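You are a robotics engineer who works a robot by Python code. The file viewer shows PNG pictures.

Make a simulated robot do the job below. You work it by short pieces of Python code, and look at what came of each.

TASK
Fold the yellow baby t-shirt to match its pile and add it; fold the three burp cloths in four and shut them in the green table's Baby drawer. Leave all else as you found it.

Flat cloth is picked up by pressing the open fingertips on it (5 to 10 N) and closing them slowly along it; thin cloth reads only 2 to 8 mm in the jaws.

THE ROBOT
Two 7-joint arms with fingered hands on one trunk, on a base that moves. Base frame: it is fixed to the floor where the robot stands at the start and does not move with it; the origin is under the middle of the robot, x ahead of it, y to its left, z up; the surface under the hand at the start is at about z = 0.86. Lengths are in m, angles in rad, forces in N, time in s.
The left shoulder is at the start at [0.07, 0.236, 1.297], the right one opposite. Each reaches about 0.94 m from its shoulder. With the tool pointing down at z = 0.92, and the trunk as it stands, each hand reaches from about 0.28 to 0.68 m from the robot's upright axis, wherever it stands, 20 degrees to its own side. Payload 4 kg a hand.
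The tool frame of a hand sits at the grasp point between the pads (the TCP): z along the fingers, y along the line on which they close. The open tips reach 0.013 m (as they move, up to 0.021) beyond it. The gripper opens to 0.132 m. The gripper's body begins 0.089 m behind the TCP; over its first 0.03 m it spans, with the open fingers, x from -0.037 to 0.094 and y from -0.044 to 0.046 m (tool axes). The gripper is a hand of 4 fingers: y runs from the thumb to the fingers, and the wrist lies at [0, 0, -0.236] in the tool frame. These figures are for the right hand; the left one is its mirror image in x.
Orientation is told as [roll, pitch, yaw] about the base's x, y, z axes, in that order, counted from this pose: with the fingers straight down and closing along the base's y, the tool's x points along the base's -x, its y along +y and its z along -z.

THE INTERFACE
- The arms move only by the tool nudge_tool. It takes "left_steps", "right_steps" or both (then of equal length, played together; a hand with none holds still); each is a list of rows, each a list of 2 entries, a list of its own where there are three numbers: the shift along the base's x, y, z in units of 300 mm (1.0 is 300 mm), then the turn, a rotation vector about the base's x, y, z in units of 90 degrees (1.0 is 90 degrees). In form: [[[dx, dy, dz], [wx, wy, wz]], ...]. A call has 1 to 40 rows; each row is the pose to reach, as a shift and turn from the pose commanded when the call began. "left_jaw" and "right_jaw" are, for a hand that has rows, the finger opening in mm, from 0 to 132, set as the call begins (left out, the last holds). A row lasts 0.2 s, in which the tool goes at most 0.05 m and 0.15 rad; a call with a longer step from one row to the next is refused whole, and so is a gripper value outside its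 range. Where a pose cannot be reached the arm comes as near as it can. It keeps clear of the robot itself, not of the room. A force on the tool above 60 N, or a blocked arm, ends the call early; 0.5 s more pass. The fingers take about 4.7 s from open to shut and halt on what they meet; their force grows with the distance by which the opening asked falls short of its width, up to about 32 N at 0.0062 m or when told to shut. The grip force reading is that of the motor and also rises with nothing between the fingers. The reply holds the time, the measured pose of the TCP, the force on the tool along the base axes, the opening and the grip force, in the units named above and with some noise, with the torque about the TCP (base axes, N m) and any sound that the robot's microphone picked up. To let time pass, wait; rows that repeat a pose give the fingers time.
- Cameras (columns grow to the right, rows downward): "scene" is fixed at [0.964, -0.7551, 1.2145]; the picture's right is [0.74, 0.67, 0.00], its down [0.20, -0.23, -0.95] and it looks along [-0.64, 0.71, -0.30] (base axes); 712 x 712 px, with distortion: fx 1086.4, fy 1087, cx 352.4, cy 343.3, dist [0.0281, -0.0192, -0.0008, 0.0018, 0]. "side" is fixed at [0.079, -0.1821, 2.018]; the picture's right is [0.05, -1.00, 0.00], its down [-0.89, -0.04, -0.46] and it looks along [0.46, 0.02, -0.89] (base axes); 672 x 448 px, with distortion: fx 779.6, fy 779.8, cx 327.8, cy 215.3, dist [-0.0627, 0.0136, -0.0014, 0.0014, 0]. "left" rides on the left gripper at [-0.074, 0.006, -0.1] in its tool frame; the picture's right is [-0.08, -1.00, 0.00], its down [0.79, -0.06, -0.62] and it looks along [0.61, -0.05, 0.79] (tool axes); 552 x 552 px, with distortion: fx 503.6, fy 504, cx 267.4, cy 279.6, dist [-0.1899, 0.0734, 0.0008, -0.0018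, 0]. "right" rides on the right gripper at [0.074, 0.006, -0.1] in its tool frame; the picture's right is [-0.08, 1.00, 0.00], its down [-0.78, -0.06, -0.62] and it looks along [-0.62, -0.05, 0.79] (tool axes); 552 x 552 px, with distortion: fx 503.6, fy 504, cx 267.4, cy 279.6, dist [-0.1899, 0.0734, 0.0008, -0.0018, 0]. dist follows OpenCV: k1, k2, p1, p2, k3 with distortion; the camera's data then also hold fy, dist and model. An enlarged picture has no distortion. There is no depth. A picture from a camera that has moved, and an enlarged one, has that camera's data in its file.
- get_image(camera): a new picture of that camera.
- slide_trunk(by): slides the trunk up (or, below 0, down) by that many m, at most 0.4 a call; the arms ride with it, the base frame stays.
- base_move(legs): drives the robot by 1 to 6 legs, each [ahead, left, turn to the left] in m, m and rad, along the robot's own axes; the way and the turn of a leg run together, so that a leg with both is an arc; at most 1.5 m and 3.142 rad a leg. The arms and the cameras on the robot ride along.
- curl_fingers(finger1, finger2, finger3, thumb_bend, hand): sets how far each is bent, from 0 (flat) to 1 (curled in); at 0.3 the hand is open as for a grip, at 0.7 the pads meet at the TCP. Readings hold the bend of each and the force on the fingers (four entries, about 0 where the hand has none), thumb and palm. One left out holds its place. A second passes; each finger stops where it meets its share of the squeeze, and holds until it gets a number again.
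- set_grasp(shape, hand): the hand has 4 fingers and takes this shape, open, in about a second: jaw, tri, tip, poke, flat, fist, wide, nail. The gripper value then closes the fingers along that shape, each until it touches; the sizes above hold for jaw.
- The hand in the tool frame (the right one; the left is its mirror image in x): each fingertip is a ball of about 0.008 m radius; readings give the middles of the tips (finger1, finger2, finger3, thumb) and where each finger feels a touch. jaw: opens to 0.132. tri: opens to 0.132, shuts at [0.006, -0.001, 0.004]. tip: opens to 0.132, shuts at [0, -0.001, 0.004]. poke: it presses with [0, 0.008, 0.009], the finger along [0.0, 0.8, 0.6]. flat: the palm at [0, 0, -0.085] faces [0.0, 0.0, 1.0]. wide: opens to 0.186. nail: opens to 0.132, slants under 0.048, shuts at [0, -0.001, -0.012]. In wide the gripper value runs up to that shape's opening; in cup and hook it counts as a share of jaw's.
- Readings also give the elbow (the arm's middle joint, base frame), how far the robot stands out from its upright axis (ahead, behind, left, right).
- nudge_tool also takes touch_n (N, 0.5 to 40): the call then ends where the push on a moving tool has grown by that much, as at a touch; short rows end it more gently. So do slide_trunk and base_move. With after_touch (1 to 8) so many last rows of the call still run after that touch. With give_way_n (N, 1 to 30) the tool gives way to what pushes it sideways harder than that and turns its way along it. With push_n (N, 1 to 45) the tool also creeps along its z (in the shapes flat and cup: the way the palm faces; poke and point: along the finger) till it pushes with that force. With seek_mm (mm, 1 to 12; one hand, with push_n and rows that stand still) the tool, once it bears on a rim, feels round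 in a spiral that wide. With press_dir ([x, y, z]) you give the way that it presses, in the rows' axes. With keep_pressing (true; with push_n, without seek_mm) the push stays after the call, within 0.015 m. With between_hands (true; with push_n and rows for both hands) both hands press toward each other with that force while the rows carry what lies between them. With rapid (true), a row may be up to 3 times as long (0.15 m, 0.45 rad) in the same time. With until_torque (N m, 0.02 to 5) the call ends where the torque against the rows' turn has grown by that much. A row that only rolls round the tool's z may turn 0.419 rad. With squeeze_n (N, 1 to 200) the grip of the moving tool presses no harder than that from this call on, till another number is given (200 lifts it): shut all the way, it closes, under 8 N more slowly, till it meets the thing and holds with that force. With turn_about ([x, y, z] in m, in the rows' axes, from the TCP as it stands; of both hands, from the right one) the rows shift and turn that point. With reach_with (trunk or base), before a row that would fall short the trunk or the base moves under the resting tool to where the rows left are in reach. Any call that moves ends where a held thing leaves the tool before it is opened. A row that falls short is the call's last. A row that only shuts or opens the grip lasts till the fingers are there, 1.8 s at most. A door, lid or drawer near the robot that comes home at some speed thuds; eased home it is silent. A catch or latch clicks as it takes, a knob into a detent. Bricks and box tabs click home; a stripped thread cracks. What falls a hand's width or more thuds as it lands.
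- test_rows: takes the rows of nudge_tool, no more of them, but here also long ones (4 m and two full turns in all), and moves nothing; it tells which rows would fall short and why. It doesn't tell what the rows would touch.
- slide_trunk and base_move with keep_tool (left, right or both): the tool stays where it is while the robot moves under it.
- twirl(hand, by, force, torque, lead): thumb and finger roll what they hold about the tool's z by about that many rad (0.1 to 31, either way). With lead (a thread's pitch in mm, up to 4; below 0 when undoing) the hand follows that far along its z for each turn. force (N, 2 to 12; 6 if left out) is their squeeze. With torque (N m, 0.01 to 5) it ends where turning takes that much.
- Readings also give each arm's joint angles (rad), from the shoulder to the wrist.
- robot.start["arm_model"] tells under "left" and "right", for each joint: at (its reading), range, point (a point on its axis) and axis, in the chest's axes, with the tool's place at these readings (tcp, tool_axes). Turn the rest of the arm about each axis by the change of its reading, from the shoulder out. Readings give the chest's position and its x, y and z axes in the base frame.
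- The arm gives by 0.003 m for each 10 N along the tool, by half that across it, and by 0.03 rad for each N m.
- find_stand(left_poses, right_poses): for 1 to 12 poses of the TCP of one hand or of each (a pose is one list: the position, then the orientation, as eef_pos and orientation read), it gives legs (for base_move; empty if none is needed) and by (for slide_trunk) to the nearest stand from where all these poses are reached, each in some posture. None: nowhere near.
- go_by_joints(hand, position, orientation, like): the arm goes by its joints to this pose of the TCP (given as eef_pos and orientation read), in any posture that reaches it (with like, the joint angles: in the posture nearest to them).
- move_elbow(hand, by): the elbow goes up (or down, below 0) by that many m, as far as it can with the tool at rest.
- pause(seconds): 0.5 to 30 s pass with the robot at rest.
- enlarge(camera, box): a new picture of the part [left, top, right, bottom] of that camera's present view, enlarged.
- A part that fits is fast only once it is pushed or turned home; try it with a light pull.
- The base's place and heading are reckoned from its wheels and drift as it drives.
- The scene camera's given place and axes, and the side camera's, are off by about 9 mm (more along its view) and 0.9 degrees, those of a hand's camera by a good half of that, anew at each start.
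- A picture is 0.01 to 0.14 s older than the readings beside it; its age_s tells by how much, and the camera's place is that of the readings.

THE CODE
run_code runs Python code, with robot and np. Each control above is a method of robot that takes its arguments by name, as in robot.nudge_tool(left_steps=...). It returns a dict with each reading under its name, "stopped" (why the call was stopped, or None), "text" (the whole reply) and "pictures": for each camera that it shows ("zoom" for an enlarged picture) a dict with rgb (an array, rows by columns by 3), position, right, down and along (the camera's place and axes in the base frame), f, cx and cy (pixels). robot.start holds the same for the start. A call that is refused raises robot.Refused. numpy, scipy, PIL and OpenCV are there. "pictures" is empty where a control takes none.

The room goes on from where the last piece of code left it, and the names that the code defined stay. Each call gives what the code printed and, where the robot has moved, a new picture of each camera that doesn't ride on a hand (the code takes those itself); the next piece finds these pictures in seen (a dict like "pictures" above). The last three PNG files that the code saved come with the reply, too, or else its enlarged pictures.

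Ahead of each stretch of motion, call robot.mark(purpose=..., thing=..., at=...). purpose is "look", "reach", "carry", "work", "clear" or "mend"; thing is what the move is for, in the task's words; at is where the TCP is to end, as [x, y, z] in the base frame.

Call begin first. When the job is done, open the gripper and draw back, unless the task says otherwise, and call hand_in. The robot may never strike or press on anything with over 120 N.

Request:
begin()

```text
The code runs in /workdir/runs/start0.
time_s: 0.0
left_eef_pos: [0.4058, 0.078, 1.1045]
left_orientation: [-0.002, -0.002, 0.007]
left_wrist_force: [0.0, 0.0, 0.0]
left_wrist_torque: [0.0, 0.0, 0.0]
left_opening: 0.132
left_finger_force: 0.0
left_shape: jaw
left_bend: [0.3, 0.3, 0.3, 0.3]
left_finger forces: [0.0, 0.1, 0.1, 0.0, 0.0, 0.0]
left_fingertips: [[-0.023, 0.0744, 0.0054], [-0.0007, 0.0736, 0.0051], [0.023, 0.0741, 0.005], [-0.0003, -0.0757, 0.0035]]
left_joint angles: [2.21, 0.44, -1.876, 2.175, -1.22, 0.456, -1.407]
left_elbow: [0.338, 0.3568, 1.4839]
right_eef_pos: [0.4393, -0.4189, 1.0547]
right_orientation: [0.003, 0.007, -0.002]
right_wrist_force: [0.0, 0.0, 0.0]
right_wrist_torque: [0.0, 0.0, 0.0]
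right_opening: 0.132
right_finger_force: 0.3
right_shape: jaw
right_bend: [0.3, 0.3, 0.3, 0.3]
right_finger forces: [0.0, 0.0, 0.1, 0.1, 0.0, 0.0]
right_fingertips: [[0.0229, 0.0739, 0.0042], [-0.0002, 0.0737, 0.0051], [-0.0233, 0.0738, 0.0043], [-0.0004, -0.0745, 0.0039]]
right_joint angles: [-0.45, 2.149, 0.311, 2.026, -1.15, 0.374, 0.756]
right_elbow: [0.183, -0.5211, 1.4619]
trunk travel left (down, up): [-0.776, 0.164]
robot x, y, heading: [-0.001, 0.0002, -0.001]
stands out: [0.5, 0.29, 0.42, 0.61]
chest position: [0.0038, -0.0015, 1.2963]
chest axes: [[1.0, 0.0, -0.003], [0.0, 1.0, 0.0011], [0.003, -0.0011, 1.0]]
at 0 s; pictures: scene, side
```

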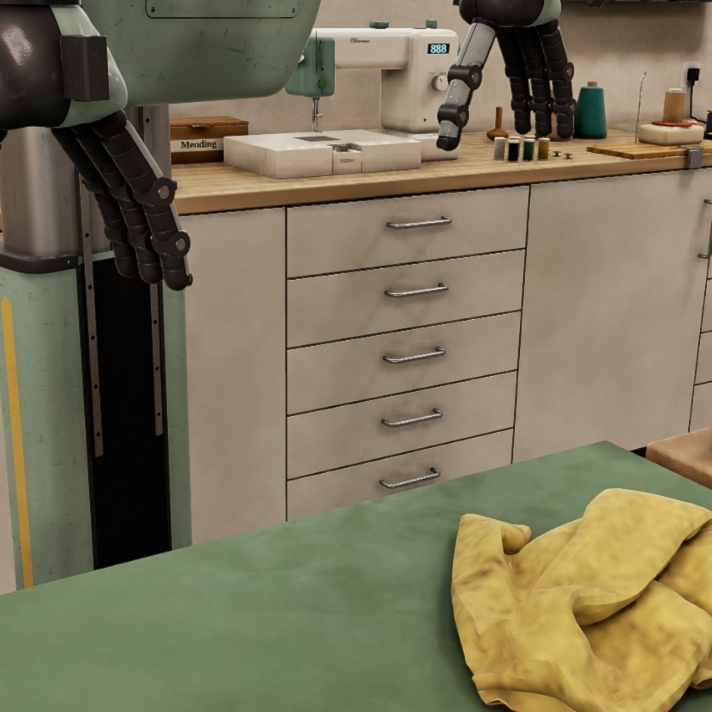

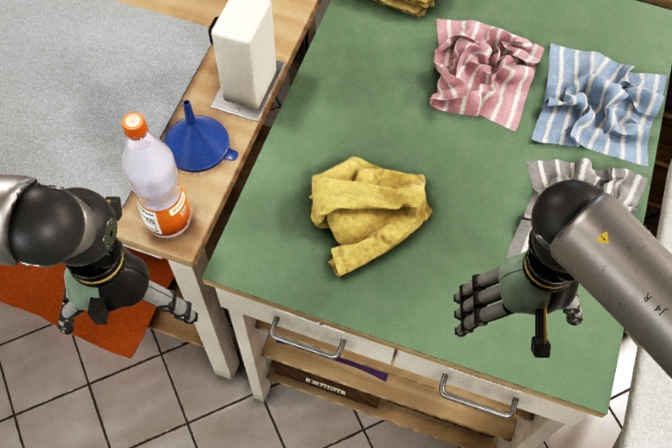

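```python
import numpy as np, cv2, json
from PIL import Image
print(robot.start.keys())
print(robot.start["arm_model"])
for k,v in robot.start["pictures"].items():
    print(k,{kk:(vv if kk!='rgb' else vv.shape) for kk,vv in v.items()})
L=robot.get_image(camera="left"); R=robot.get_image(camera="right")
print(L.keys())
for r in (L,R):
    for k,v in r["pictures"].items():
        print(k,{kk:(vv if kk!='rgb' else vv.shape) for kk,vv in v.items()})
Image.fromarray(L["pictures"]["left"]["rgb"]).save("l.png")
Image.fromarray(R["pictures"]["right"]["rgb"]).save("r.png")
```

```text
dict_keys(['stopped', 'text', 'time_s', 'left_eef_pos', 'left_orientation', 'left_wrist_force', 'left_wrist_torque', 'left_opening', 'left_finger_force', 'left_shape', 'left_bend', 'left_finger forces', 'left_fingertips', 'left_joint angles', 'left_elbow', 'right_eef_pos', 'right_orientation', 'right_wrist_force', 'right_wrist_torque', 'right_opening', 'right_finger_force', 'right_shape', 'right_bend', 'right_finger forces', 'right_fingertips', 'right_joint angles', 'right_elbow', 'trunk travel left (down, up)', 'robot x, y, heading', 'stands out', 'chest position', 'chest axes', 'pictures', 'arm_model'])
{'left': {'at': [2.20959, 0.44052, -1.8764, 2.17503, -1.22068, 0.45483, -1.40708], 'range': [[-1.15192, 2.96706], [-0.40143, 2.56563], [-2.56563, 2.56563], [0.03491, 2.51327], [-1.46608, 1.46608], [-2.00713, 2.00713], [-3.00197, 3.00197]], 'point': [[0.0661, 0.1637, 0.0003], [0.0661, 0.237, 0.0002], [0.1416, 0.2815, 0.0566], [0.3337, 0.3583, 0.1882], [0.3627, 0.087, 0.1169], [0.3974, 0.0814, 0.0467], [0.3978, 0.0812, -0.0083]], 'axis': [[0.0, -1.0, 0.0011], [-0.5987, 0.0009, 0.801], [-0.7245, -0.4271, -0.541], [0.4681, 0.2712, -0.841], [-0.8837, 0.1387, -0.4471], [0.1562, 0.9877, -0.0023], [-0.0082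, 0.0036, 1.0]], 'slides': [False, False, False, False, False, False, False], 'tcp': [0.3993, 0.0806, -0.1896], 'tool_axes': [[-0.9999, -0.0069, -0.0082], [-0.0069, 1.0, -0.0037], [0.0082, -0.0036, -1.0]]}, 'right': {'at': [-0.45012, 2.14833, 0.31015, 2.02563, -1.15035, 0.37385, 0.75643], 'range': [[-1.15192, 2.96706], [-0.40143, 2.56563], [-2.56563, 2.56563], [0.03491, 2.51327], [-1.46608, 1.46608], [-2.00713, 2.00713], [-3.00197, 3.00197]], 'point': [[0.0661, -0.1608, 0.0007], [0.0661, -0.234, 0.0007], [0.0907, -0.3213, 0.0521], [0.1785, -0.5196, 0.1664], [0.4135, -0.396, 0.0715], [0.433, -0.4167, -0.0016], [0.433, -0.4166, -0.0566]], 'axis': [[0.0, -1.0, 0.0011], [-0.9017, 0.0005, 0.4324], [0.2361, -0.8372, 0.4933], [0.0697, 0.5209, 0.8508], [0.6379, -0.679, 0.3635], [0.7286, 0.6849, 0.0008], [-0.0006, 0.0018, -1.0]], 'slides': [False, False, False, False, False, False, False], 'tcp': [0.4329, -0.4163, -0.238], 'tool_axes': [[-1.0, 0.0019, 0.0006], [0.0019, 1.0, 0.0018], [-0.0006, 0.0018, -1.0]]}}
scene {'position': array([ 0.964 , -0.7551,  1.2145]), 'right': array([0.7446, 0.6675, 0.    ]), 'down': array([ 0.2031, -0.2266, -0.9526]), 'along': array([-0.6358,  0.7093, -0.3043]), 'f': 1086.4, 'cx': 352.4, 'cy': 343.3, 'fy': 1087.0, 'dist': array([ 0.0281, -0.0192, -0.0008,  0.0018,  0.    ]), 'model': 'radial', 'age_s': 0.086, 'rgb': (712, 712, 3)}
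right {'position': array([ 0.3668, -0.4137,  1.1555]), 'right': array([0.08  , 0.9967, 0.0046]), 'down': array([ 0.7887, -0.0661,  0.6112]), 'along': array([ 0.6096, -0.0453, -0.7915]), 'f': 503.6, 'cx': 267.4, 'cy': 279.6, 'fy': 504.0, 'dist': array([-0.1899,  0.0734,  0.0008, -0.0018,  0.    ]), 'model': 'radial', 'age_s': 0.085, 'rgb': (552, 552, 3)}
left {'position': array([0.4797, 0.0841, 1.2044]), 'right': array([ 8.400e-02, -9.964e-01,  6.000e-04]), 'down': array([-0.786 , -0.0658,  0.6147]), 'along': array([-0.6125, -0.0521, -0.7887]), 'f': 503.6, 'cx': 267.4, 'cy': 279.6, 'fy': 504.0, 'dist': array([-0.1899,  0.0734,  0.0008, -0.0018,  0.    ]), 'model': 'radial', 'age_s': 0.086, 'rgb': (552, 552, 3)}
side {'position': array([ 0.079 , -0.1821,  2.018 ]), 'right': array([ 0.0496, -0.9988,  0.    ]), 'down': array([-0.8871, -0.0441, -0.4594]), 'along': array([ 0.4588,  0.0228, -0.8882]), 'f': 779.6, 'cx': 327.8, 'cy': 215.3, 'fy': 779.8, 'dist': array([-0.0627,  0.0136, -0.0014,  0.0014,  0.    ]), 'model': 'radial', 'age_s': 0.079, 'rgb': (448, 672, 3)}
dict_keys(['stopped', 'text', 'taken', 'pictures'])
left {'position': array([0.4797, 0.0841, 1.2044]), 'right': array([ 8.400e-02, -9.964e-01,  6.000e-04]), 'down': array([-0.786 , -0.0658,  0.6147]), 'along': array([-0.6125, -0.0521, -0.7887]), 'f': 503.6, 'cx': 267.4, 'cy': 279.6, 'fy': 504.0, 'dist': array([-0.1899,  0.0734,  0.0008, -0.0018,  0.    ]), 'model': 'radial', 'age_s': 0.086, 'rgb': (552, 552, 3)}
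right {'position': array([ 0.3668, -0.4137,  1.1555]), 'right': array([0.08  , 0.9967, 0.0046]), 'down': array([ 0.7887, -0.0661,  0.6112]), 'along': array([ 0.6096, -0.0453, -0.7915]), 'f': 503.6, 'cx': 267.4, 'cy': 279.6, 'fy': 504.0, 'dist': array([-0.1899,  0.0734,  0.0008, -0.0018,  0.    ]), 'model': 'radial', 'age_s': 0.085, 'rgb': (552, 552, 3)}
at 0 s; pictures: l.png, r.png
```

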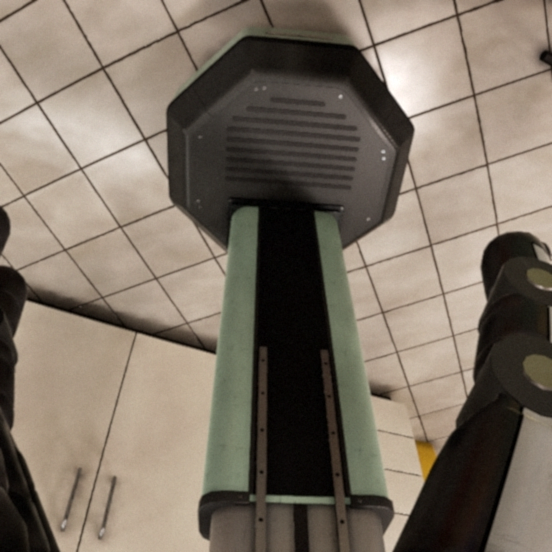

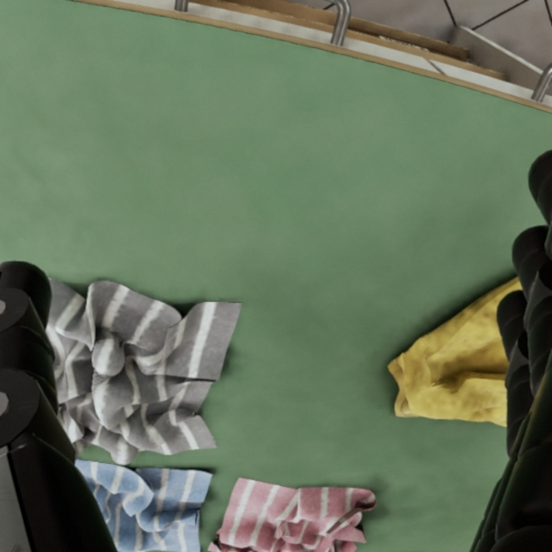

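```python
def zoom(cam,box,name=None):
    r=robot.enlarge(camera=cam,box=box)
    p=r["pictures"]["zoom"]
    if name: Image.fromarray(p["rgb"]).save(name)
    return p
z1=zoom("side",[280,120,460,300],"z1.png")
z2=zoom("side",[420,0,672,252],"z2.png")
z3=zoom("side",[230,290,540,448],"z3.png")
print({k:(v if k!='rgb' else v.shape) for k,v in z1.items()})
```

```text
{'position': array([ 0.079 , -0.1821,  2.018 ]), 'right': array([ 0.0496, -0.9988,  0.    ]), 'down': array([-0.8871, -0.0441, -0.4594]), 'along': array([ 0.4588,  0.0228, -0.8882]), 'f': 1937.0, 'cx': 230.9, 'cy': 237.0, 'age_s': 0.079, 'rgb': (448, 672, 3)}
at 0 s; pictures: z1.png, z2.png, z3.png
```

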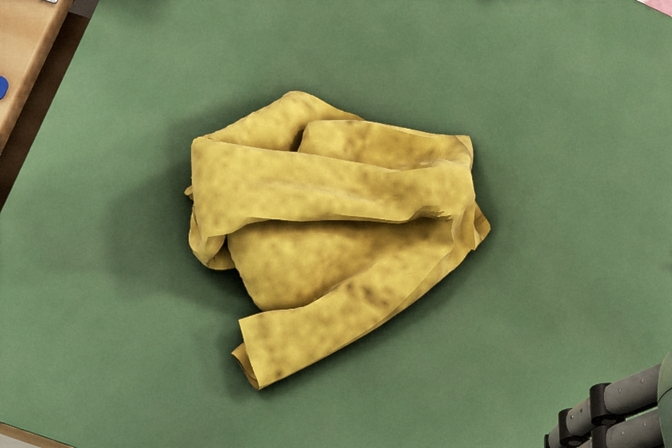

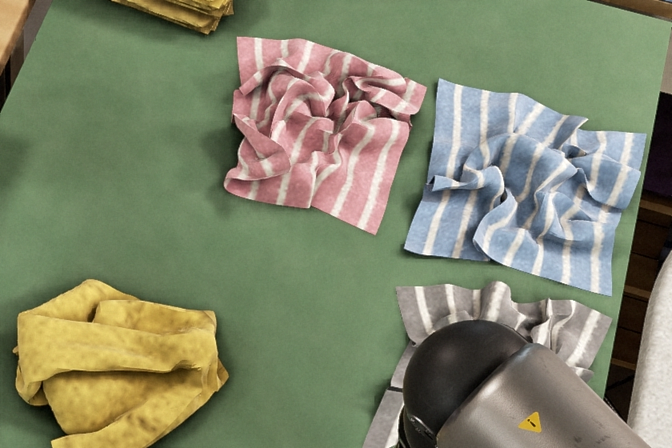

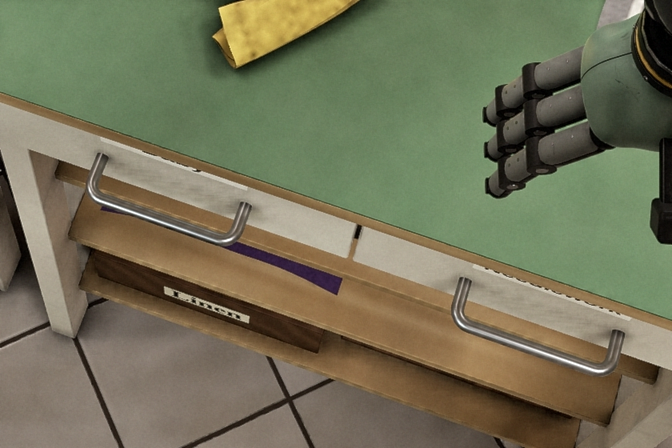

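```python
z1=zoom("side",[260,300,360,367],"z1.png")
z2=zoom("side",[430,360,530,427],"z2.png")
z3=zoom("side",[350,0,462,75],"z3.png")
```

```text
at 0 s; pictures: z1.png, z2.png, z3.png
```

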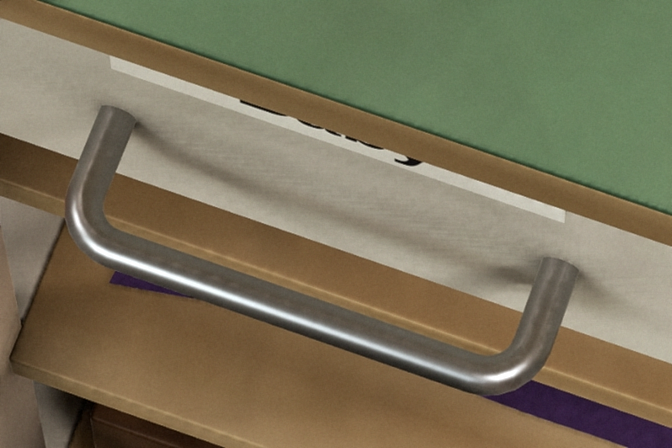

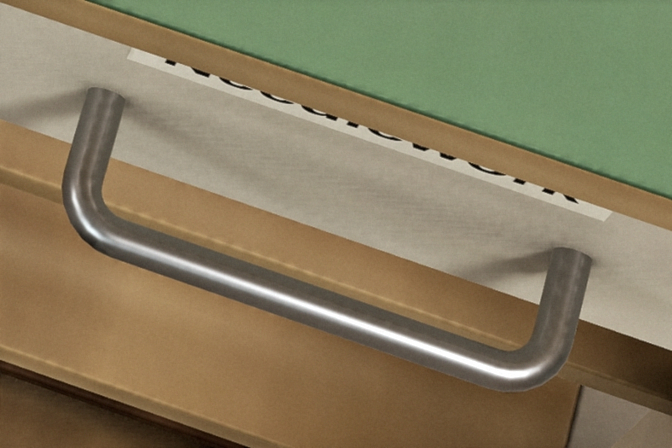

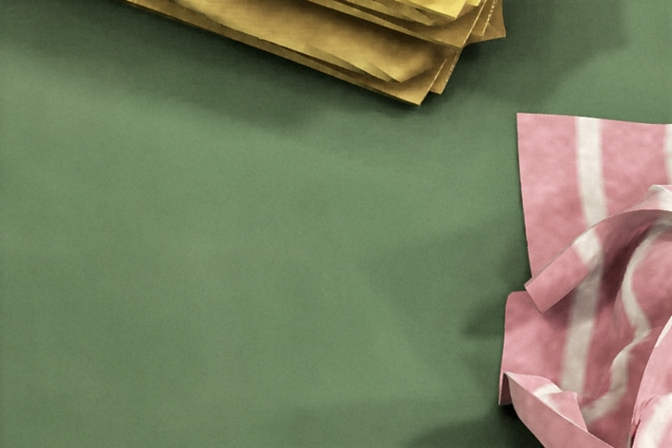

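```python
src = r'''
import numpy as np, cv2
from PIL import Image, ImageDraw
from scipy.spatial.transform import Rotation as Rot
def Kof(p):
    return np.array([[p['f'],0,p['cx']],[0,p.get('fy',p['f']),p['cy']],[0,0,1.]])
def Dof(p):
    return np.array(p.get('dist',np.zeros(5)),float)
def Rof(p):
    R=np.array([p['right'],p['down'],p['along']],float)
    u,s,vt=np.linalg.svd(R); return u@vt
def ray(p,uv):
    uv=np.array(uv,float).reshape(-1,1,2)
    n=cv2.undistortPointsIter(uv,Kof(p),Dof(p),None,None,(cv2.TERM_CRITERIA_COUNT|cv2.TERM_CRITERIA_EPS,50,1e-9)).reshape(-1,2)
    d=np.c_[n,np.ones(len(n))]@Rof(p)
    return d/np.linalg.norm(d,axis=1,keepdims=True)
def onz(p,uv,z):
    d=ray(p,uv); o=np.array(p['position'],float)
    t=(z-o[2])/d[:,2]
    return o+d*t[:,None]
def proj(p,P):
    P=np.array(P,float).reshape(-1,3)
    c=(P-np.array(p['position']))@Rof(p).T
    zz=np.where(c[:,2]>1e-3,c[:,2],np.nan)
    x=c[:,0]/zz;y=c[:,1]/zz
    k1,k2,p1,p2,k3=Dof(p)
    r2=x*x+y*y
    f=1+k1*r2+k2*r2*r2+k3*r2**3
    xd=x*f+2*p1*x*y+p2*(r2+2*x*x); yd=y*f+p1*(r2+2*y*y)+2*p2*x*y
    K=Kof(p)
    out=np.c_[K[0,0]*xd+K[0,2],K[1,1]*yd+K[1,2]]
    out[~(r2<1.6)]=-1e4
    return out
def tri(obs):
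    A=np.zeros((3,3));b=np.zeros(3)
    for p,uv in obs:
        d=ray(p,uv)[0];o=np.array(p['position'],float)
        M=np.eye(3)-np.outer(d,d);A+=M;b+=M@o
    X=np.linalg.solve(A,b)
    res=[np.linalg.norm(np.cross(X-np.array(p['position']),ray(p,uv)[0])) for p,uv in obs]
    return X,res
'''
open('h1.py','w').write(src); exec(src)
S0=robot.start['pictures']['side']; C0=robot.start['pictures']['scene']; R0=robot.start['pictures']['right']
print(onz(S0,[[203,279],[605,414],[331,0],[672,15]],0.86))
print('corner',tri([(S0,[203,279]),(C0,[607,441])]))
print(onz(C0,[[607,441],[0,595],[712,489]],0.86))
print(onz(R0,[[70,0],[552,112]],0.86))
```

```text
[[ 0.55196723  0.04245704  0.86      ]
 [ 0.36396482 -0.58185862  0.86      ]
 [ 1.15163402 -0.13492576  0.86      ]
 [ 1.15115966 -0.80348737  0.86      ]]
corner (array([0.55125062, 0.0409802 , 0.850677  ]), [np.float64(0.005112082592720057), np.float64(0.005112082592720018)])
[[ 0.56052792  0.01341178  0.86      ]
 [ 0.40293577 -0.45717538  0.86      ]
 [ 0.66544866 -0.01668079  0.86      ]]
[[ 0.39192917 -0.52286265  0.86      ]
 [ 0.47599169 -0.24039353  0.86      ]]
at 0 s; pictures: none, as the robot has not moved
```

```python
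src2 = r'''
TH=np.radians(-16.7); EX=np.array([np.cos(TH),np.sin(TH),0]); EY=np.array([-np.sin(TH),np.cos(TH),0]); EZ=np.array([0,0,1.])
O=np.array([0.46,-0.27,0.]); ZT=0.855
RT=np.c_[EX,EY,EZ]
def T2W(p):
    p=np.array(p,float); return p@RT.T+O
def W2T(p):
    return (np.array(p,float)-O)@RT
def topmap(p,xr=(-0.1,0.9),yr=(-0.45,0.45),z=None,res=0.001,grid=0.05,name=None,pts=None):
    z=ZT if z is None else z
    xs=np.arange(xr[1],xr[0],-res); ys=np.arange(yr[1],yr[0],-res)
    X,Y=np.meshgrid(xs,ys,indexing='ij')
    P=T2W(np.c_[X.ravel(),Y.ravel(),np.full(X.size,z)])
    uv=np.nan_to_num(proj(p,P),nan=-1e4).astype(np.float32).reshape(X.shape+(2,))
    im=cv2.remap(p['rgb'],uv[...,0],uv[...,1],cv2.INTER_CUBIC)
    if grid:
        im=im.copy(); ov=im.copy()
        for g in np.arange(np.ceil(xr[0]/grid),np.floor(xr[1]/grid)+1):
            r=int(round((xr[1]-g*grid)/res)); cv2.line(ov,(0,r),(im.shape[1],r),(255,255,255),1)
        for g in np.arange(np.ceil(yr[0]/grid),np.floor(yr[1]/grid)+1):
            c=int(round((yr[1]-g*grid)/res)); cv2.line(ov,(c,0),(c,im.shape[0]),(255,255,255),1)
        im=cv2.addWeighted(im,0.75,ov,0.25,0)
        for g in np.arange(np.ceil(xr[0]/grid),np.floor(xr[1]/grid)+1):
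            r=int(round((xr[1]-g*grid)/res)); cv2.putText(im,"%.2f"%(g*grid),(2,r-2),cv2.FONT_HERSHEY_SIMPLEX,0.38,(0,255,255),1,cv2.LINE_AA)
        for g in np.arange(np.ceil(yr[0]/grid),np.floor(yr[1]/grid)+1):
            c=int(round((yr[1]-g*grid)/res)); cv2.putText(im,"%.2f"%(g*grid),(c-14,im.shape[0]-4),cv2.FONT_HERSHEY_SIMPLEX,0.38,(0,255,255),1,cv2.LINE_AA)
    if pts is not None:
        for q in pts:
            cv2.circle(im,(int(round((yr[1]-q[1])/res)),int(round((xr[1]-q[0])/res))),4,(255,0,0),1,cv2.LINE_AA)
    if name: Image.fromarray(im).save(name)
    return im
'''
open('h2.py','w').write(src2); exec(src2)
topmap(S0,name='m1.png'); topmap(R0,name='m2.png'); topmap(C0,name='m3.png');
```

```text
at 0 s; pictures: m1.png, m2.png, m3.png
```

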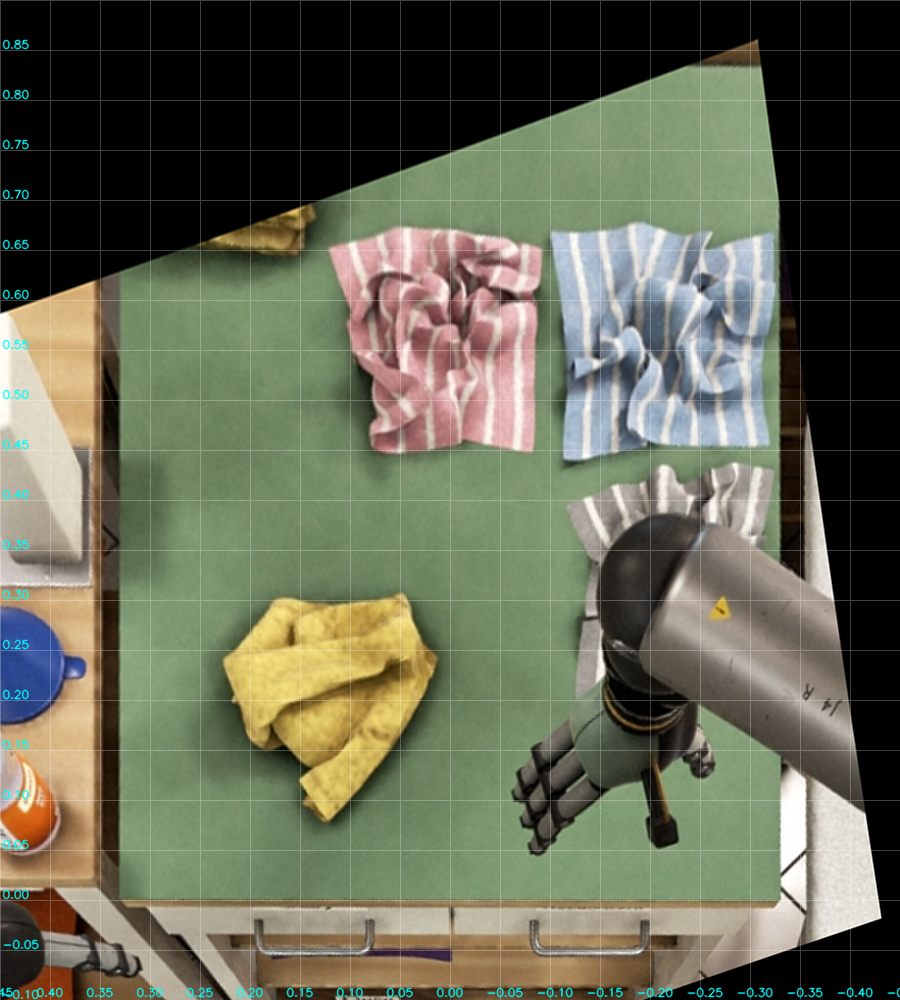

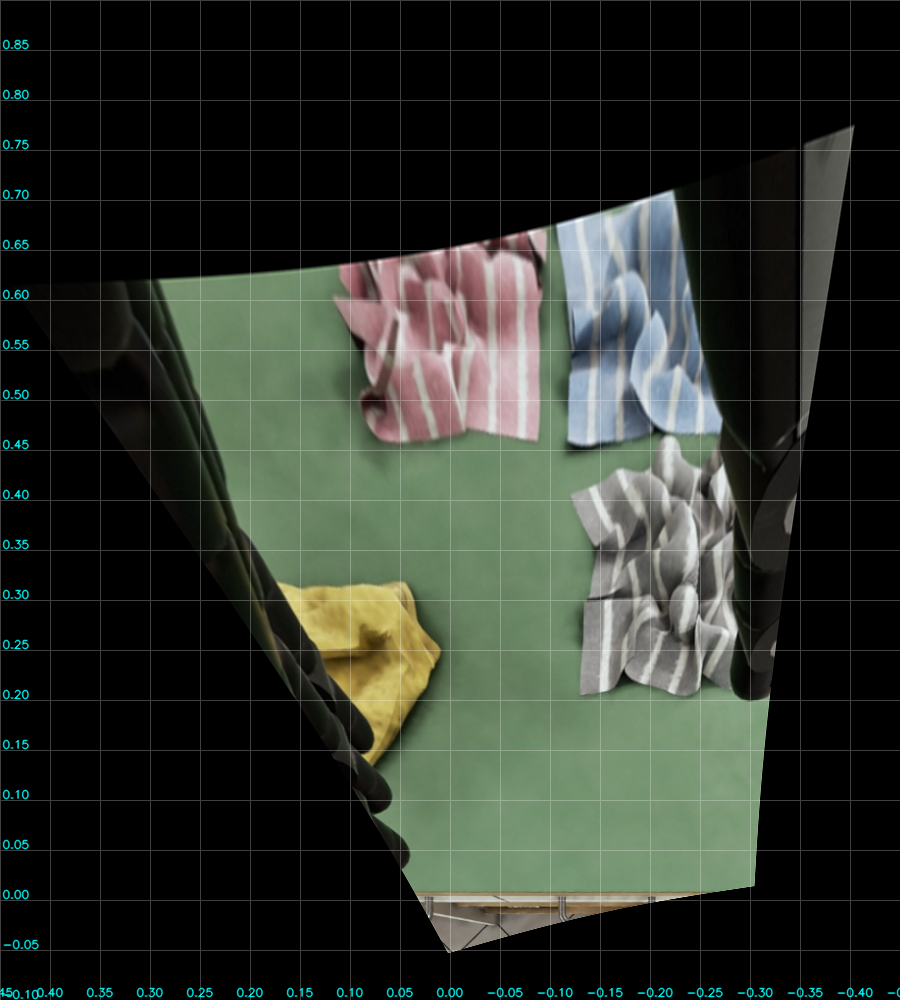

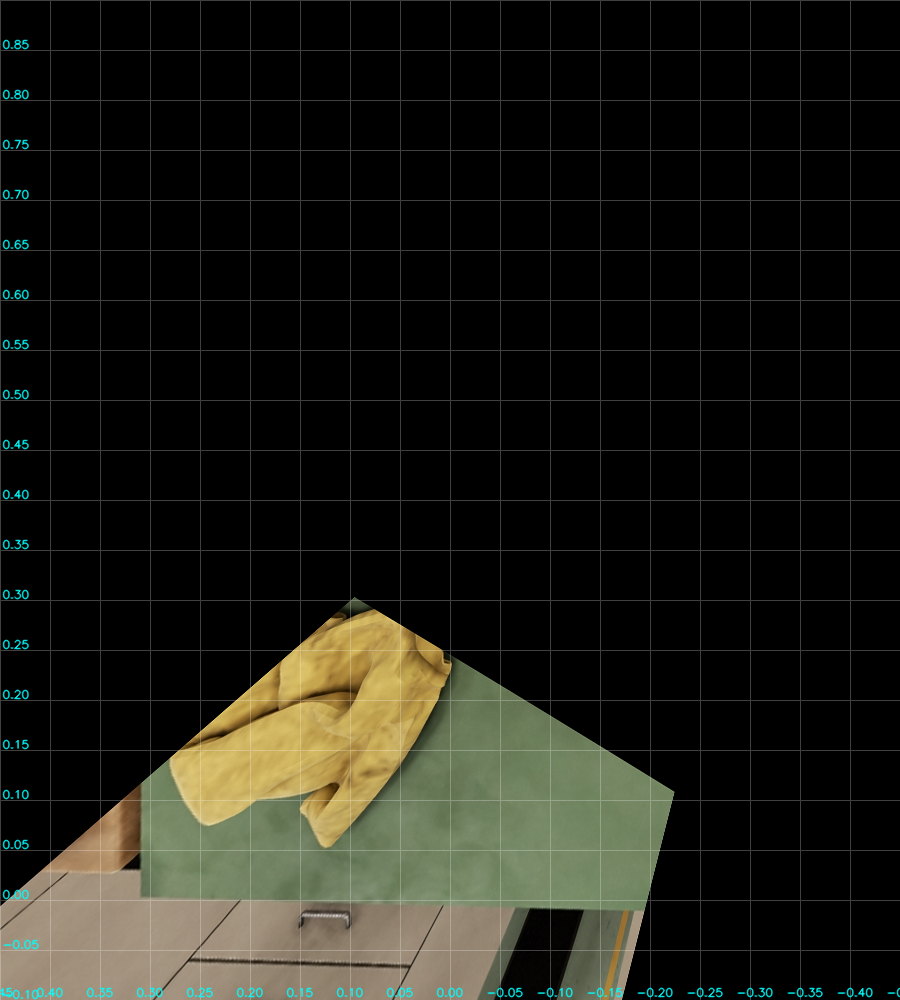

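```python
z1=zoom("side",[300,150,440,285],"z1.png")
z2=zoom("scene",[440,460,712,712],"z2.png")
z3=zoom("right",[370,260,552,442],"z3.png")
```

```text
at 0 s; pictures: z1.png, z2.png, z3.png
```

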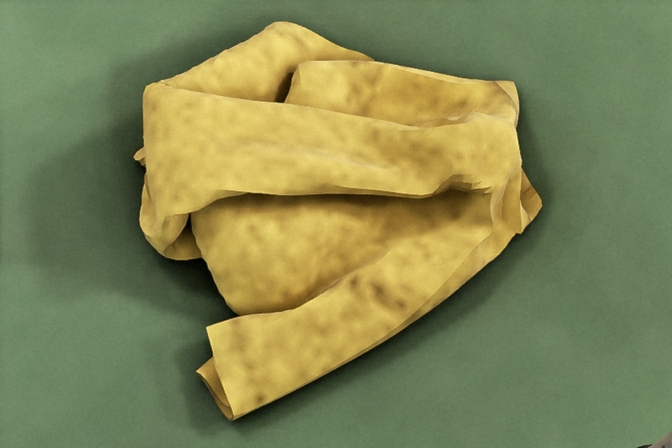

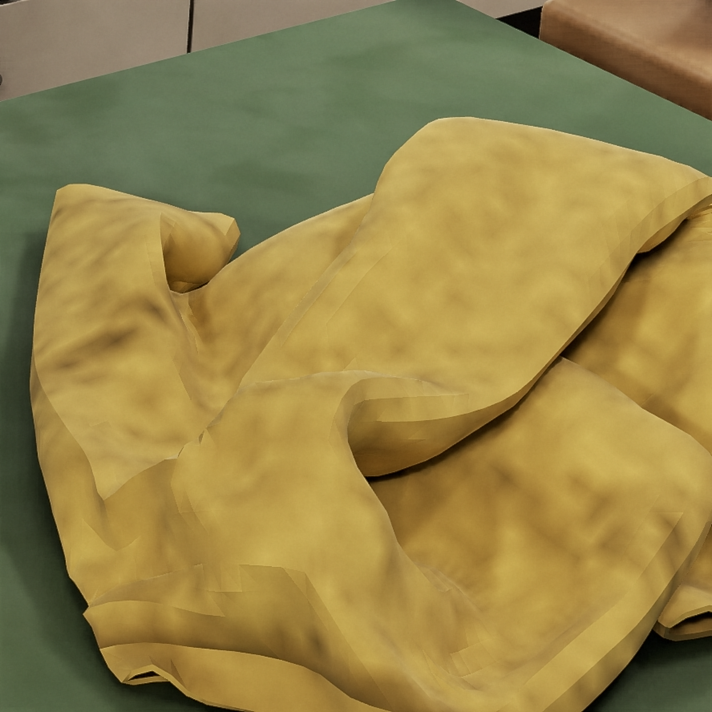

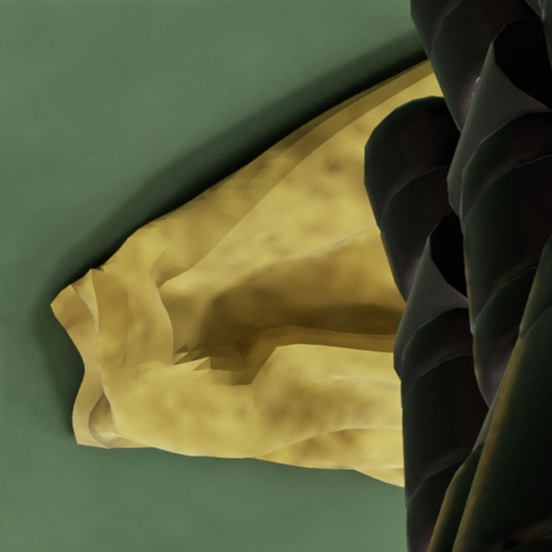

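```python
src3 = r'''
from scipy.spatial.transform import Slerp
from scipy.optimize import least_squares
R0m=np.diag([-1.,1,-1])
def o2R(o): return Rot.from_euler('xyz',o).as_matrix()@R0m
def R2o(R): return Rot.from_matrix(R@R0m.T).as_euler('xyz')
def RTool(yaw,tilt=0.,tdir=0.):
    # yaw (deg, table frame); tilt (deg): fingers lean so that the tips point toward table direction tdir (deg)
    a=np.radians(tdir)+TH
    ax=np.array([np.sin(a),-np.cos(a),0])
    return Rot.from_rotvec(ax*np.radians(tilt)).as_matrix()@Rot.from_euler('z',np.radians(yaw)+TH).as_matrix()@R0m
AM=robot.start['arm_model']
def fk(hand,q,chest=None,cax=None,allp=False):
    m=AM[hand]; R=np.eye(3); t=np.zeros(3); pts=[]
    for i in range(7):
        a=np.array(m['axis'][i]);a=a/np.linalg.norm(a);p=np.array(m['point'][i])
        pts.append(R@p+t)
        Ri=Rot.from_rotvec(a*(q[i]-m['at'][i])).as_matrix()
        t=R@(p-Ri@p)+t; R=R@Ri
    P=R@np.array(m['tcp'])+t; Rt=R@np.array(m['tool_axes']).T
    pts.append(P); pts=np.array(pts)
    if chest is not None:
        P=chest+cax@P; Rt=cax@Rt; pts=chest+pts@cax.T
    return (P,Rt,pts) if allp else (P,Rt)
def ik(hand,P,R,chest,cax,q0,w=0.003):
    rg=np.array(AM[hand]['range']); lo=rg[:,0]+0.04; hi=rg[:,1]-0.04
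    q0=np.clip(q0,lo+1e-3,hi-1e-3)
    def f(q):
        p,r=fk(hand,q,chest,cax)
        return np.r_[p-P,0.3*Rot.from_matrix(r@R.T).as_rotvec(),w*(q-q0)]
    s=least_squares(f,q0,bounds=(lo,hi),max_nfev=60)
    return s.x,np.linalg.norm(s.fun[:3]),np.linalg.norm(s.fun[3:6])/0.3
def chest_at(u,v,hd=0.,z=1.296):
    return T2W([u,v,z]),Rot.from_euler('z',TH+np.radians(hd)).as_matrix()
ST={}
def upd(r):
    for k,v in r.items():
        if k not in('pictures','text'): ST[k]=v
    return r
def pose(h): return np.array(ST[h+'_eef_pos']),o2R(ST[h+'_orientation'])
def show(r=None,hands=('left','right')):
    if r is not None and r.get('stopped'): print('STOPPED:',r['stopped'])
    for h in hands:
        p,R=pose(h); o=np.degrees(R2o(RT.T@R))
        print(h[0].upper(),'T',np.round(W2T(p),4),'o',np.round(o,1),'open',ST[h+'_opening'],'gf',ST[h+'_finger_force'],'F',np.round(np.array(ST[h+'_wrist_force'])@RT,1),'ff',ST[h+'_finger forces'],'q',np.round(ST[h+'_joint angles'],2),'elb',np.round(W2T(ST[h+'_elbow']),2))
    b=ST['robot x, y, heading']; print('t',ST['time_s'],'base',np.round(W2T([b[0],b[1],0])[:2],3),round(np.degrees(b[2]-TH),1),'chest z',ST['chest position'][2])
'''
open('h3.py','w').write(src3); exec(src3)
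upd(robot.start); show()
ch=np.array(ST['chest position']); ca=np.array(ST['chest axes']).T
for h in('left','right'):
    p,R=fk(h,ST[h+'_joint angles'],ch,ca); print(p-pose(h)[0],Rot.from_matrix(R@pose(h)[1].T).as_rotvec())
L0=robot.start['pictures']['left']
for z in (0.2,0.25,0.3): print(z,np.round(onz(L0,[[168,104],[249,36],[355,45],[414,122],[396,200],[170,200]],z),3).tolist())
print(np.round(onz(L0,[[249,28],[355,38]],0.03),3))
q=np.array(ST['right_joint angles'])
for cz in (1.296,1.2,1.1):
  for tilt in (0,20,40,60):
    c,a=chest_at(-0.33,0,0,cz); qq=q.copy(); best=None
    for u in np.arange(0.2,0.9,0.02):
        qq,e,eo=ik('right',T2W([u,-0.15,0.87]),RTool(0,tilt),c,a,qq)
        if e<0.002 and eo<0.01: best=u
        else: break
    print(cz,tilt,best)
```

```text
L T [-0.1519  0.3177  1.1045] o [-0.1 -0.1 17.1] open 0.132 gf 0.0 F [0. 0. 0.] ff [0.0, 0.1, 0.1, 0.0, 0.0, 0.0] q [ 2.21  0.44 -1.88  2.17 -1.22  0.46 -1.41] elb [-0.3   0.57  1.48]
R T [ 0.023  -0.1486  1.0547] o [ 0.2  0.4 16.6] open 0.132 gf 0.3 F [0. 0. 0.] ff [0.0, 0.0, 0.1, 0.1, 0.0, 0.0] q [-0.45  2.15  0.31  2.03 -1.15  0.37  0.76] elb [-0.19 -0.32  1.46]
t 0.0 base [-0.519  0.126] 16.6 chest z 1.2963
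[-0.0035509   0.00094619  0.00128402] [-0.00094965 -0.00253691 -0.00092579]
[-0.00304429  0.00171338  0.00217513] [-0.00015063 -0.00417163  0.0016843 ]
0.2 [[0.134, 0.257, 0.2], [0.281, 0.101, 0.2], [0.284, -0.103, 0.2], [0.142, -0.253, 0.2], [-0.046, -0.256, 0.2], [-0.09, 0.258, 0.2]]
0.25 [[0.152, 0.249, 0.25], [0.291, 0.1, 0.25], [0.293, -0.093, 0.25], [0.159, -0.237, 0.25], [-0.019, -0.239, 0.25], [-0.062, 0.249, 0.25]]
0.3 [[0.169, 0.24, 0.3], [0.301, 0.1, 0.3], [0.303, -0.084, 0.3], [0.176, -0.22, 0.3], [0.007, -0.223, 0.3], [-0.033, 0.24, 0.3]]
[[ 0.265  0.105  0.03 ]
 [ 0.266 -0.132  0.03 ]]
1.296 0 None
1.296 20 None
1.296 40 None
1.296 60 None
1.2 0 None
1.2 20 None
1.2 40 None
1.2 60 None
1.1 0 None
1.1 20 0.2
1.1 40 0.26
1.1 60 None
at 0 s; pictures: none, as the robot has not moved
```

```python
c,a=chest_at(-0.33,0,0,1.296)
print(c,a)
print(ik('right',T2W([0.2,-0.15,0.87]),RTool(0,0),c,a,q))
print(RTool(0,0), pose('right')[1])
```

```text
[ 0.14391858 -0.17517103  1.296     ] [[ 0.95782249  0.28736052  0.        ]
 [-0.28736052  0.95782249 -0.        ]
 [-0.          0.          1.        ]]
(array([-1.11192   ,  2.52563   ,  0.65523693,  1.96350262, -0.69176227,
        0.09330723,  1.23543645]), np.float64(0.07407080119805974), np.float64(0.16584943819854783))
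[[-0.95782249  0.28736052  0.        ]
 [ 0.28736052  0.95782249  0.        ]
 [ 0.          0.         -1.        ]] [[-0.9999735   0.00202099 -0.0069939 ]
 [ 0.00199995  0.99999346  0.00301399]
 [ 0.00699994  0.00299992 -0.999971  ]]
at 0 s; pictures: none, as the robot has not moved
```

```python
rng=np.random.default_rng(0)
def margin(hand,q):
    rg=np.array(AM[hand]['range']); return np.minimum(q-rg[:,0],rg[:,1]-q)
def ikbest(hand,P,R,c,a,n=12):
    rg=np.array(AM[hand]['range']); out=[]
    for i in range(n):
        q0=rg[:,0]+(rg[:,1]-rg[:,0])*rng.uniform(0.2,0.8,7)
        qq,e,eo=ik(hand,P,R,c,a,q0)
        if e<0.002 and eo<0.01: out.append((margin(hand,qq).min(),qq))
    out.sort(key=lambda t:-t[0]); return out
for cz in (1.296,1.18):
  c,a=chest_at(-0.33,0,0,cz)
  for tilt in (0,25,45):
    for u in (0.05,0.2,0.35,0.42,0.5):
        o=ikbest('right',T2W([u,-0.15,0.87]),RTool(0,tilt),c,a,8)
        if o:
            pts=fk('right',o[0][1],c,a,True)[2]
            print(cz,tilt,u,len(o),round(o[0][0],2),np.round(o[0][1],2),np.round(W2T(pts[3]),2))
        else: print(cz,tilt,u,None)
```

```text
1.296 0 0.05 4 0.3 [ 1.79  0.5  -2.27  2.17 -0.97 -0.15  1.55] [ 0.05 -0.38  1.35]
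1.296 0 0.2 2 0.04 [ 1.35  0.52 -1.6   1.55 -1.43 -0.18  1.01] [ 0.05 -0.38  1.23]
1.296 0 0.35 6 0.24 [ 0.75 -0.1  -0.07  1.01 -0.11 -1.77 -1.35] [-0.   -0.2   1.07]
1.296 0 0.42 None
1.296 0 0.5 None
1.296 25 0.05 6 0.13 [ 1.69  0.39 -2.33  2.38 -1.1  -0.82  1.91] [ 0.07 -0.34  1.32]
1.296 25 0.2 8 0.39 [ 0.06  0.13 -0.31  2.02 -0.   -1.62 -1.23] [-0.21 -0.27  0.95]
1.296 25 0.35 3 0.51 [ 0.54  0.1  -0.2   1.39 -0.93 -1.41 -0.46] [-0.06 -0.26  1.02]
1.296 25 0.42 7 0.56 [ 0.81  0.16 -0.42  1.01 -0.85 -1.18 -0.41] [ 0.01 -0.28  1.08]
1.296 25 0.5 7 0.36 [ 1.05 -0.04 -0.25  0.43 -0.22 -1.03 -1.15] [ 0.05 -0.21  1.15]
1.296 45 0.05 7 0.12 [ 0.63  0.8  -1.43  2.39 -1.25 -1.62  1.15] [-0.1  -0.46  1.09]
1.296 45 0.2 8 0.43 [-0.13  0.13 -0.48  2.09  0.7  -1.1  -1.81] [-0.28 -0.27  0.95]
1.296 45 0.35 6 0.88 [ 0.95  0.65 -1.34  1.63 -0.54 -0.95  0.26] [-0.02 -0.42  1.13]
1.296 45 0.42 4 0.87 [ 0.78  0.46 -0.96  1.36 -0.43 -0.92 -0.2 ] [-0.02 -0.37  1.08]
1.296 45 0.5 6 0.72 [ 1.06  0.32 -1.22  0.9  -0.46 -0.65 -0.07] [ 0.04 -0.31  1.14]
1.18 0 0.05 2 0.12 [ 1.82  0.66 -1.86  2.3  -1.34  0.06  1.61] [ 0.02 -0.42  1.25]
1.18 0 0.2 4 0.04 [ 1.72  0.54 -1.78  1.7  -1.43  0.11  1.15] [ 0.05 -0.39  1.22]
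1.18 0 0.35 3 0.04 [ 1.68  0.14 -1.91  0.74 -1.43  0.32  0.61] [ 0.08 -0.25  1.21]
1.18 0 0.42 3 0.26 [ 1.17 -0.1   0.02  0.56 -0.31 -1.75 -1.19] [ 0.07 -0.2   1.08]
1.18 0 0.5 None
1.18 25 0.05 None
1.18 25 0.2 8 0.39 [ 1.96  0.57 -2.14  2.12 -1.07 -0.33  1.48] [ 0.03 -0.4   1.28]
1.18 25 0.35 5 0.31 [ 1.66  0.5  -1.8   1.5  -1.16 -0.27  0.98] [ 0.05 -0.37  1.2 ]
1.18 25 0.42 8 0.35 [ 0.75 -0.05 -0.09  1.3  -0.35 -1.62 -1.12] [-0.   -0.21  0.95]
1.18 25 0.5 6 0.4 [ 1.08 -0.01 -0.19  0.71 -0.48 -1.33 -0.94] [ 0.06 -0.23  1.05]
1.18 45 0.05 None
1.18 45 0.2 7 0.2 [ 0.07  0.3  -0.32  2.31 -0.45 -1.55 -0.69] [-0.21 -0.33  0.85]
1.18 45 0.35 5 0.62 [ 0.43  0.22 -0.31  1.82 -0.57 -1.39 -0.64] [-0.09 -0.3   0.88]
1.18 45 0.42 7 0.71 [ 0.72  0.33 -0.51  1.52 -0.76 -1.2  -0.3 ] [-0.02 -0.33  0.95]
1.18 45 0.5 7 0.73 [ 1.08  0.36 -0.92  1.1  -0.74 -0.86 -0.07] [ 0.04 -0.33  1.04]
at 0 s; pictures: none, as the robot has not moved
```

```python
print('leg foot',W2T(onz(S0,[[253,396],[264,401],[270,388],[218,375],[230,380]],0)))
print('bottle base',W2T(onz(S0,[[167,222]],0.83)))
for z in (1.05,1.1,1.15): print('cap',z,W2T(onz(S0,[[134,122]],z)))
zh=zoom("side",[430,360,530,427]); zr=zoom("right",[150,0,400,120],"z1.png")
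z2=zoom("side",[560,200,672,448],"z2.png")
c,a=chest_at(-0.519,0.126,16.6)
ch=np.array(ST['chest position']); ca=np.array(ST['chest axes']).T
Rt=o2R([0,0,np.radians(20)])
qq,e,eo=ik('right',np.array([0.43,-0.16,1.17]),Rt,ch,ca,np.array([2.2,0.5,-1.9,2.1,-1.2,0.4,1.0]))
print(qq,e,eo,margin('right',qq),fk('right',qq,ch,ca,True)[2][3])
q0=np.array(ST['right_joint angles'])
for s in np.linspace(0,1,6):
    P,R,pts=fk('right',q0+(qq-q0)*s,ch,ca,True); print(np.round(P,2),np.round(pts[3],2),np.round(R[:,2],2))
```

```text
leg foot [[0.02681439 0.33037187 0.        ]
 [0.02425717 0.29843494 0.        ]
 [0.06164765 0.29624395 0.        ]
 [0.04762453 0.43867236 0.        ]
 [0.04592422 0.40351021 0.        ]]
bottle base [[0.08438506 0.43564285 0.83      ]]
cap 1.05 [[0.13257924 0.46851521 1.05      ]]
cap 1.1 [[0.10557673 0.44300865 1.1       ]]
cap 1.15 [[0.07857422 0.41750209 1.15      ]]
[ 2.34296752  0.63318112 -1.90905044  2.10276108 -1.3832082   0.59652148
  1.07088205] 9.543300069630586e-06 1.1490860059498872e-05 [0.62409248 1.03461112 0.65657956 0.41050892 0.0828718  1.41060852
 1.93108795] [ 0.29032832 -0.41719548  1.49688369]
[ 0.44 -0.42  1.06] [ 0.18 -0.52  1.46] [-0.  0. -1.]
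[ 0.41 -0.43  1.06] [ 0.09 -0.57  1.39] [ 0.1   0.26 -0.96]
[ 0.42 -0.33  1.05] [ 0.11 -0.58  1.29] [ 0.11  0.55 -0.83]
[ 0.44 -0.2   1.09] [ 0.21 -0.56  1.27] [-0.04  0.65 -0.76]
[ 0.42 -0.13  1.13] [ 0.3  -0.5   1.35] [-0.14  0.45 -0.88]
[ 0.43 -0.16  1.17] [ 0.29 -0.42  1.5 ] [ 0. -0. -1.]
at 0 s; pictures: z1.png, z2.png
```

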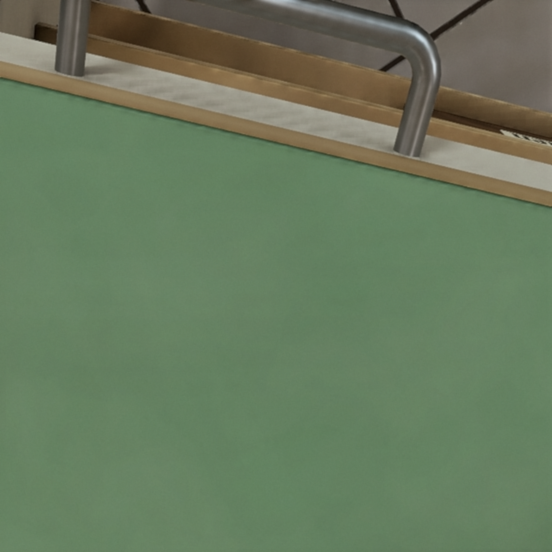

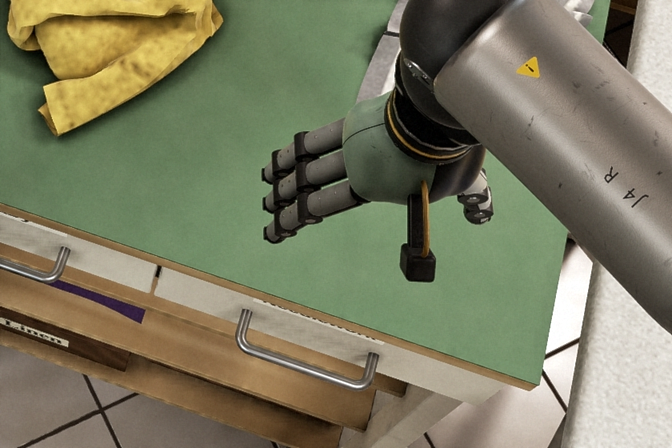

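```python
src4 = r'''
def leg_to(u,v,hd=0.):
    b=ST['robot x, y, heading']; t=T2W([u,v,0])[:2]-np.array(b[:2])
    c,s=np.cos(b[2]),np.sin(b[2]); d=np.array([c*t[0]+s*t[1],-s*t[0]+c*t[1]])
    th=TH+np.radians(hd)-b[2]
    if abs(th)>1e-3:
        V=np.array([[np.sin(th)/th,-(1-np.cos(th))/th],[(1-np.cos(th))/th,np.sin(th)/th]]); d=np.linalg.solve(V,d)
    return [float(d[0]),float(d[1]),float(th)]
def img(cam,name=None):
    p=robot.get_image(camera=cam)['pictures'][cam]
    if name: Image.fromarray(p['rgb']).save(name)
    return p
def mark(purpose,thing,atT): robot.mark(purpose=purpose,thing=thing,at=[float(x) for x in T2W(atT)])
'''
open('h4.py','w').write(src4); exec(src4)
robot.mark(purpose="reach",thing="yellow baby t-shirt",at=[0.43,-0.16,1.17])
r=upd(robot.go_by_joints(hand="right",position=[0.43,-0.16,1.17],orientation=[0,0,float(np.radians(20))],like=[float(x) for x in qq])); show(r)
lg=leg_to(-0.325,0.09,0); print(lg)
mark("reach","yellow baby t-shirt",[0.105,-0.07,1.17])
r=upd(robot.base_move(legs=[lg])); show(r); print(r['text'])
R1=img('right','r.png'); L1=img('left','l.png')
```

```text
L T [-0.1519  0.3187  1.1042] o [-0.1 -0.1 17.1] open 0.132 gf 0.1 F [0.3 0.1 0.3] ff [0.0, 0.1, 0.1, 0.0, 0.0, 0.0] q [ 2.21  0.44 -1.88  2.17 -1.22  0.46 -1.41] elb [-0.3   0.56  1.48]
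R T [-0.0607  0.0964  1.1698] o [ 0.   0.  36.8] open 0.132 gf 0.1 F [0.2 0.3 0.1] ff [0.1, 0.0, 0.0, 0.0, 0.0, 0.0] q [ 2.34  0.64 -1.88  2.12 -1.4   0.59  1.08] elb [-0.12 -0.19  1.5 ]
t 7.1 base [-0.519  0.126] 16.6 chest z 1.2968
[0.18755716740956496, -0.06427941501342004, -0.290469985083053]
L T [0.0858 0.1698 1.1041] o [0.  0.  0.5] open 0.132 gf 0.0 F [ 0.1 -0.3  0.3] ff [0.0, 0.1, 0.0, 0.2, 0.0, 0.0] q [ 2.21  0.44 -1.88  2.17 -1.22  0.46 -1.41] elb [0.02 0.45 1.48]
R T [ 0.1102 -0.0692  1.1698] o [ 0.   0.  20.2] open 0.132 gf 0.1 F [ 0.4 -0.2  0. ] ff [0.1, 0.0, 0.1, 0.0, 0.0, 0.0] q [ 2.34  0.64 -1.88  2.12 -1.4   0.59  1.08] elb [-0.03 -0.33  1.5 ]
t 9.5 base [-0.32   0.091] -0.1 chest z 1.2966
time_s: 9.5
left_eef_pos: [0.591, -0.132, 1.1041]
left_orientation: [0.0, 0.0, -0.283]
left_wrist_force: [0.0, -0.3, 0.3]
left_wrist_torque: [0.06, 0.0, 0.0]
left_opening: 0.132
left_finger_force: 0.0
left_shape: jaw
left_bend: [0.3, 0.3, 0.3, 0.3]
left_finger forces: [0.0, 0.1, 0.0, 0.2, 0.0, 0.0]
left_fingertips: [[-0.023, 0.0744, 0.0054], [-0.0007, 0.0736, 0.0051], [0.023, 0.0741, 0.005], [-0.0003, -0.0757, 0.0035]]
left_joint angles: [2.21, 0.438, -1.876, 2.175, -1.222, 0.456, -1.407]
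left_elbow: [0.6051, 0.153, 1.484]
right_eef_pos: [0.5457, -0.368, 1.1698]
right_orientation: [0.0, 0.0, 0.061]
right_wrist_force: [0.3, -0.3, 0.0]
right_wrist_torque: [0.06, 0.07, -0.01]
right_opening: 0.132
right_finger_force: 0.1
right_shape: jaw
right_bend: [0.3, 0.3, 0.3, 0.3]
right_finger forces: [0.1, 0.0, 0.1, 0.0, 0.0, 0.0]
right_fingertips: [[0.0229, 0.0739, 0.0042], [-0.0002, 0.0737, 0.0051], [-0.0233, 0.0738, 0.0043], [-0.0004, -0.0745, 0.0039]]
right_joint angles: [2.335, 0.642, -1.885, 2.119, -1.398, 0.593, 1.082]
right_elbow: [0.3379, -0.576, 1.495]
trunk travel left (down, up): [-0.776, 0.164]
robot x, y, heading: [0.1798, -0.0914, -0.294]
stands out: [0.5, 0.29, 0.42, 0.5]
chest position: [0.1833, -0.0931, 1.2966]
chest axes: [[0.9585, -0.2851, -0.0037], [0.2851, 0.9585, 0.0005], [0.0034, -0.0016, 1.0]]
at 10 s; pictures: scene, side, r.png, l.png
```

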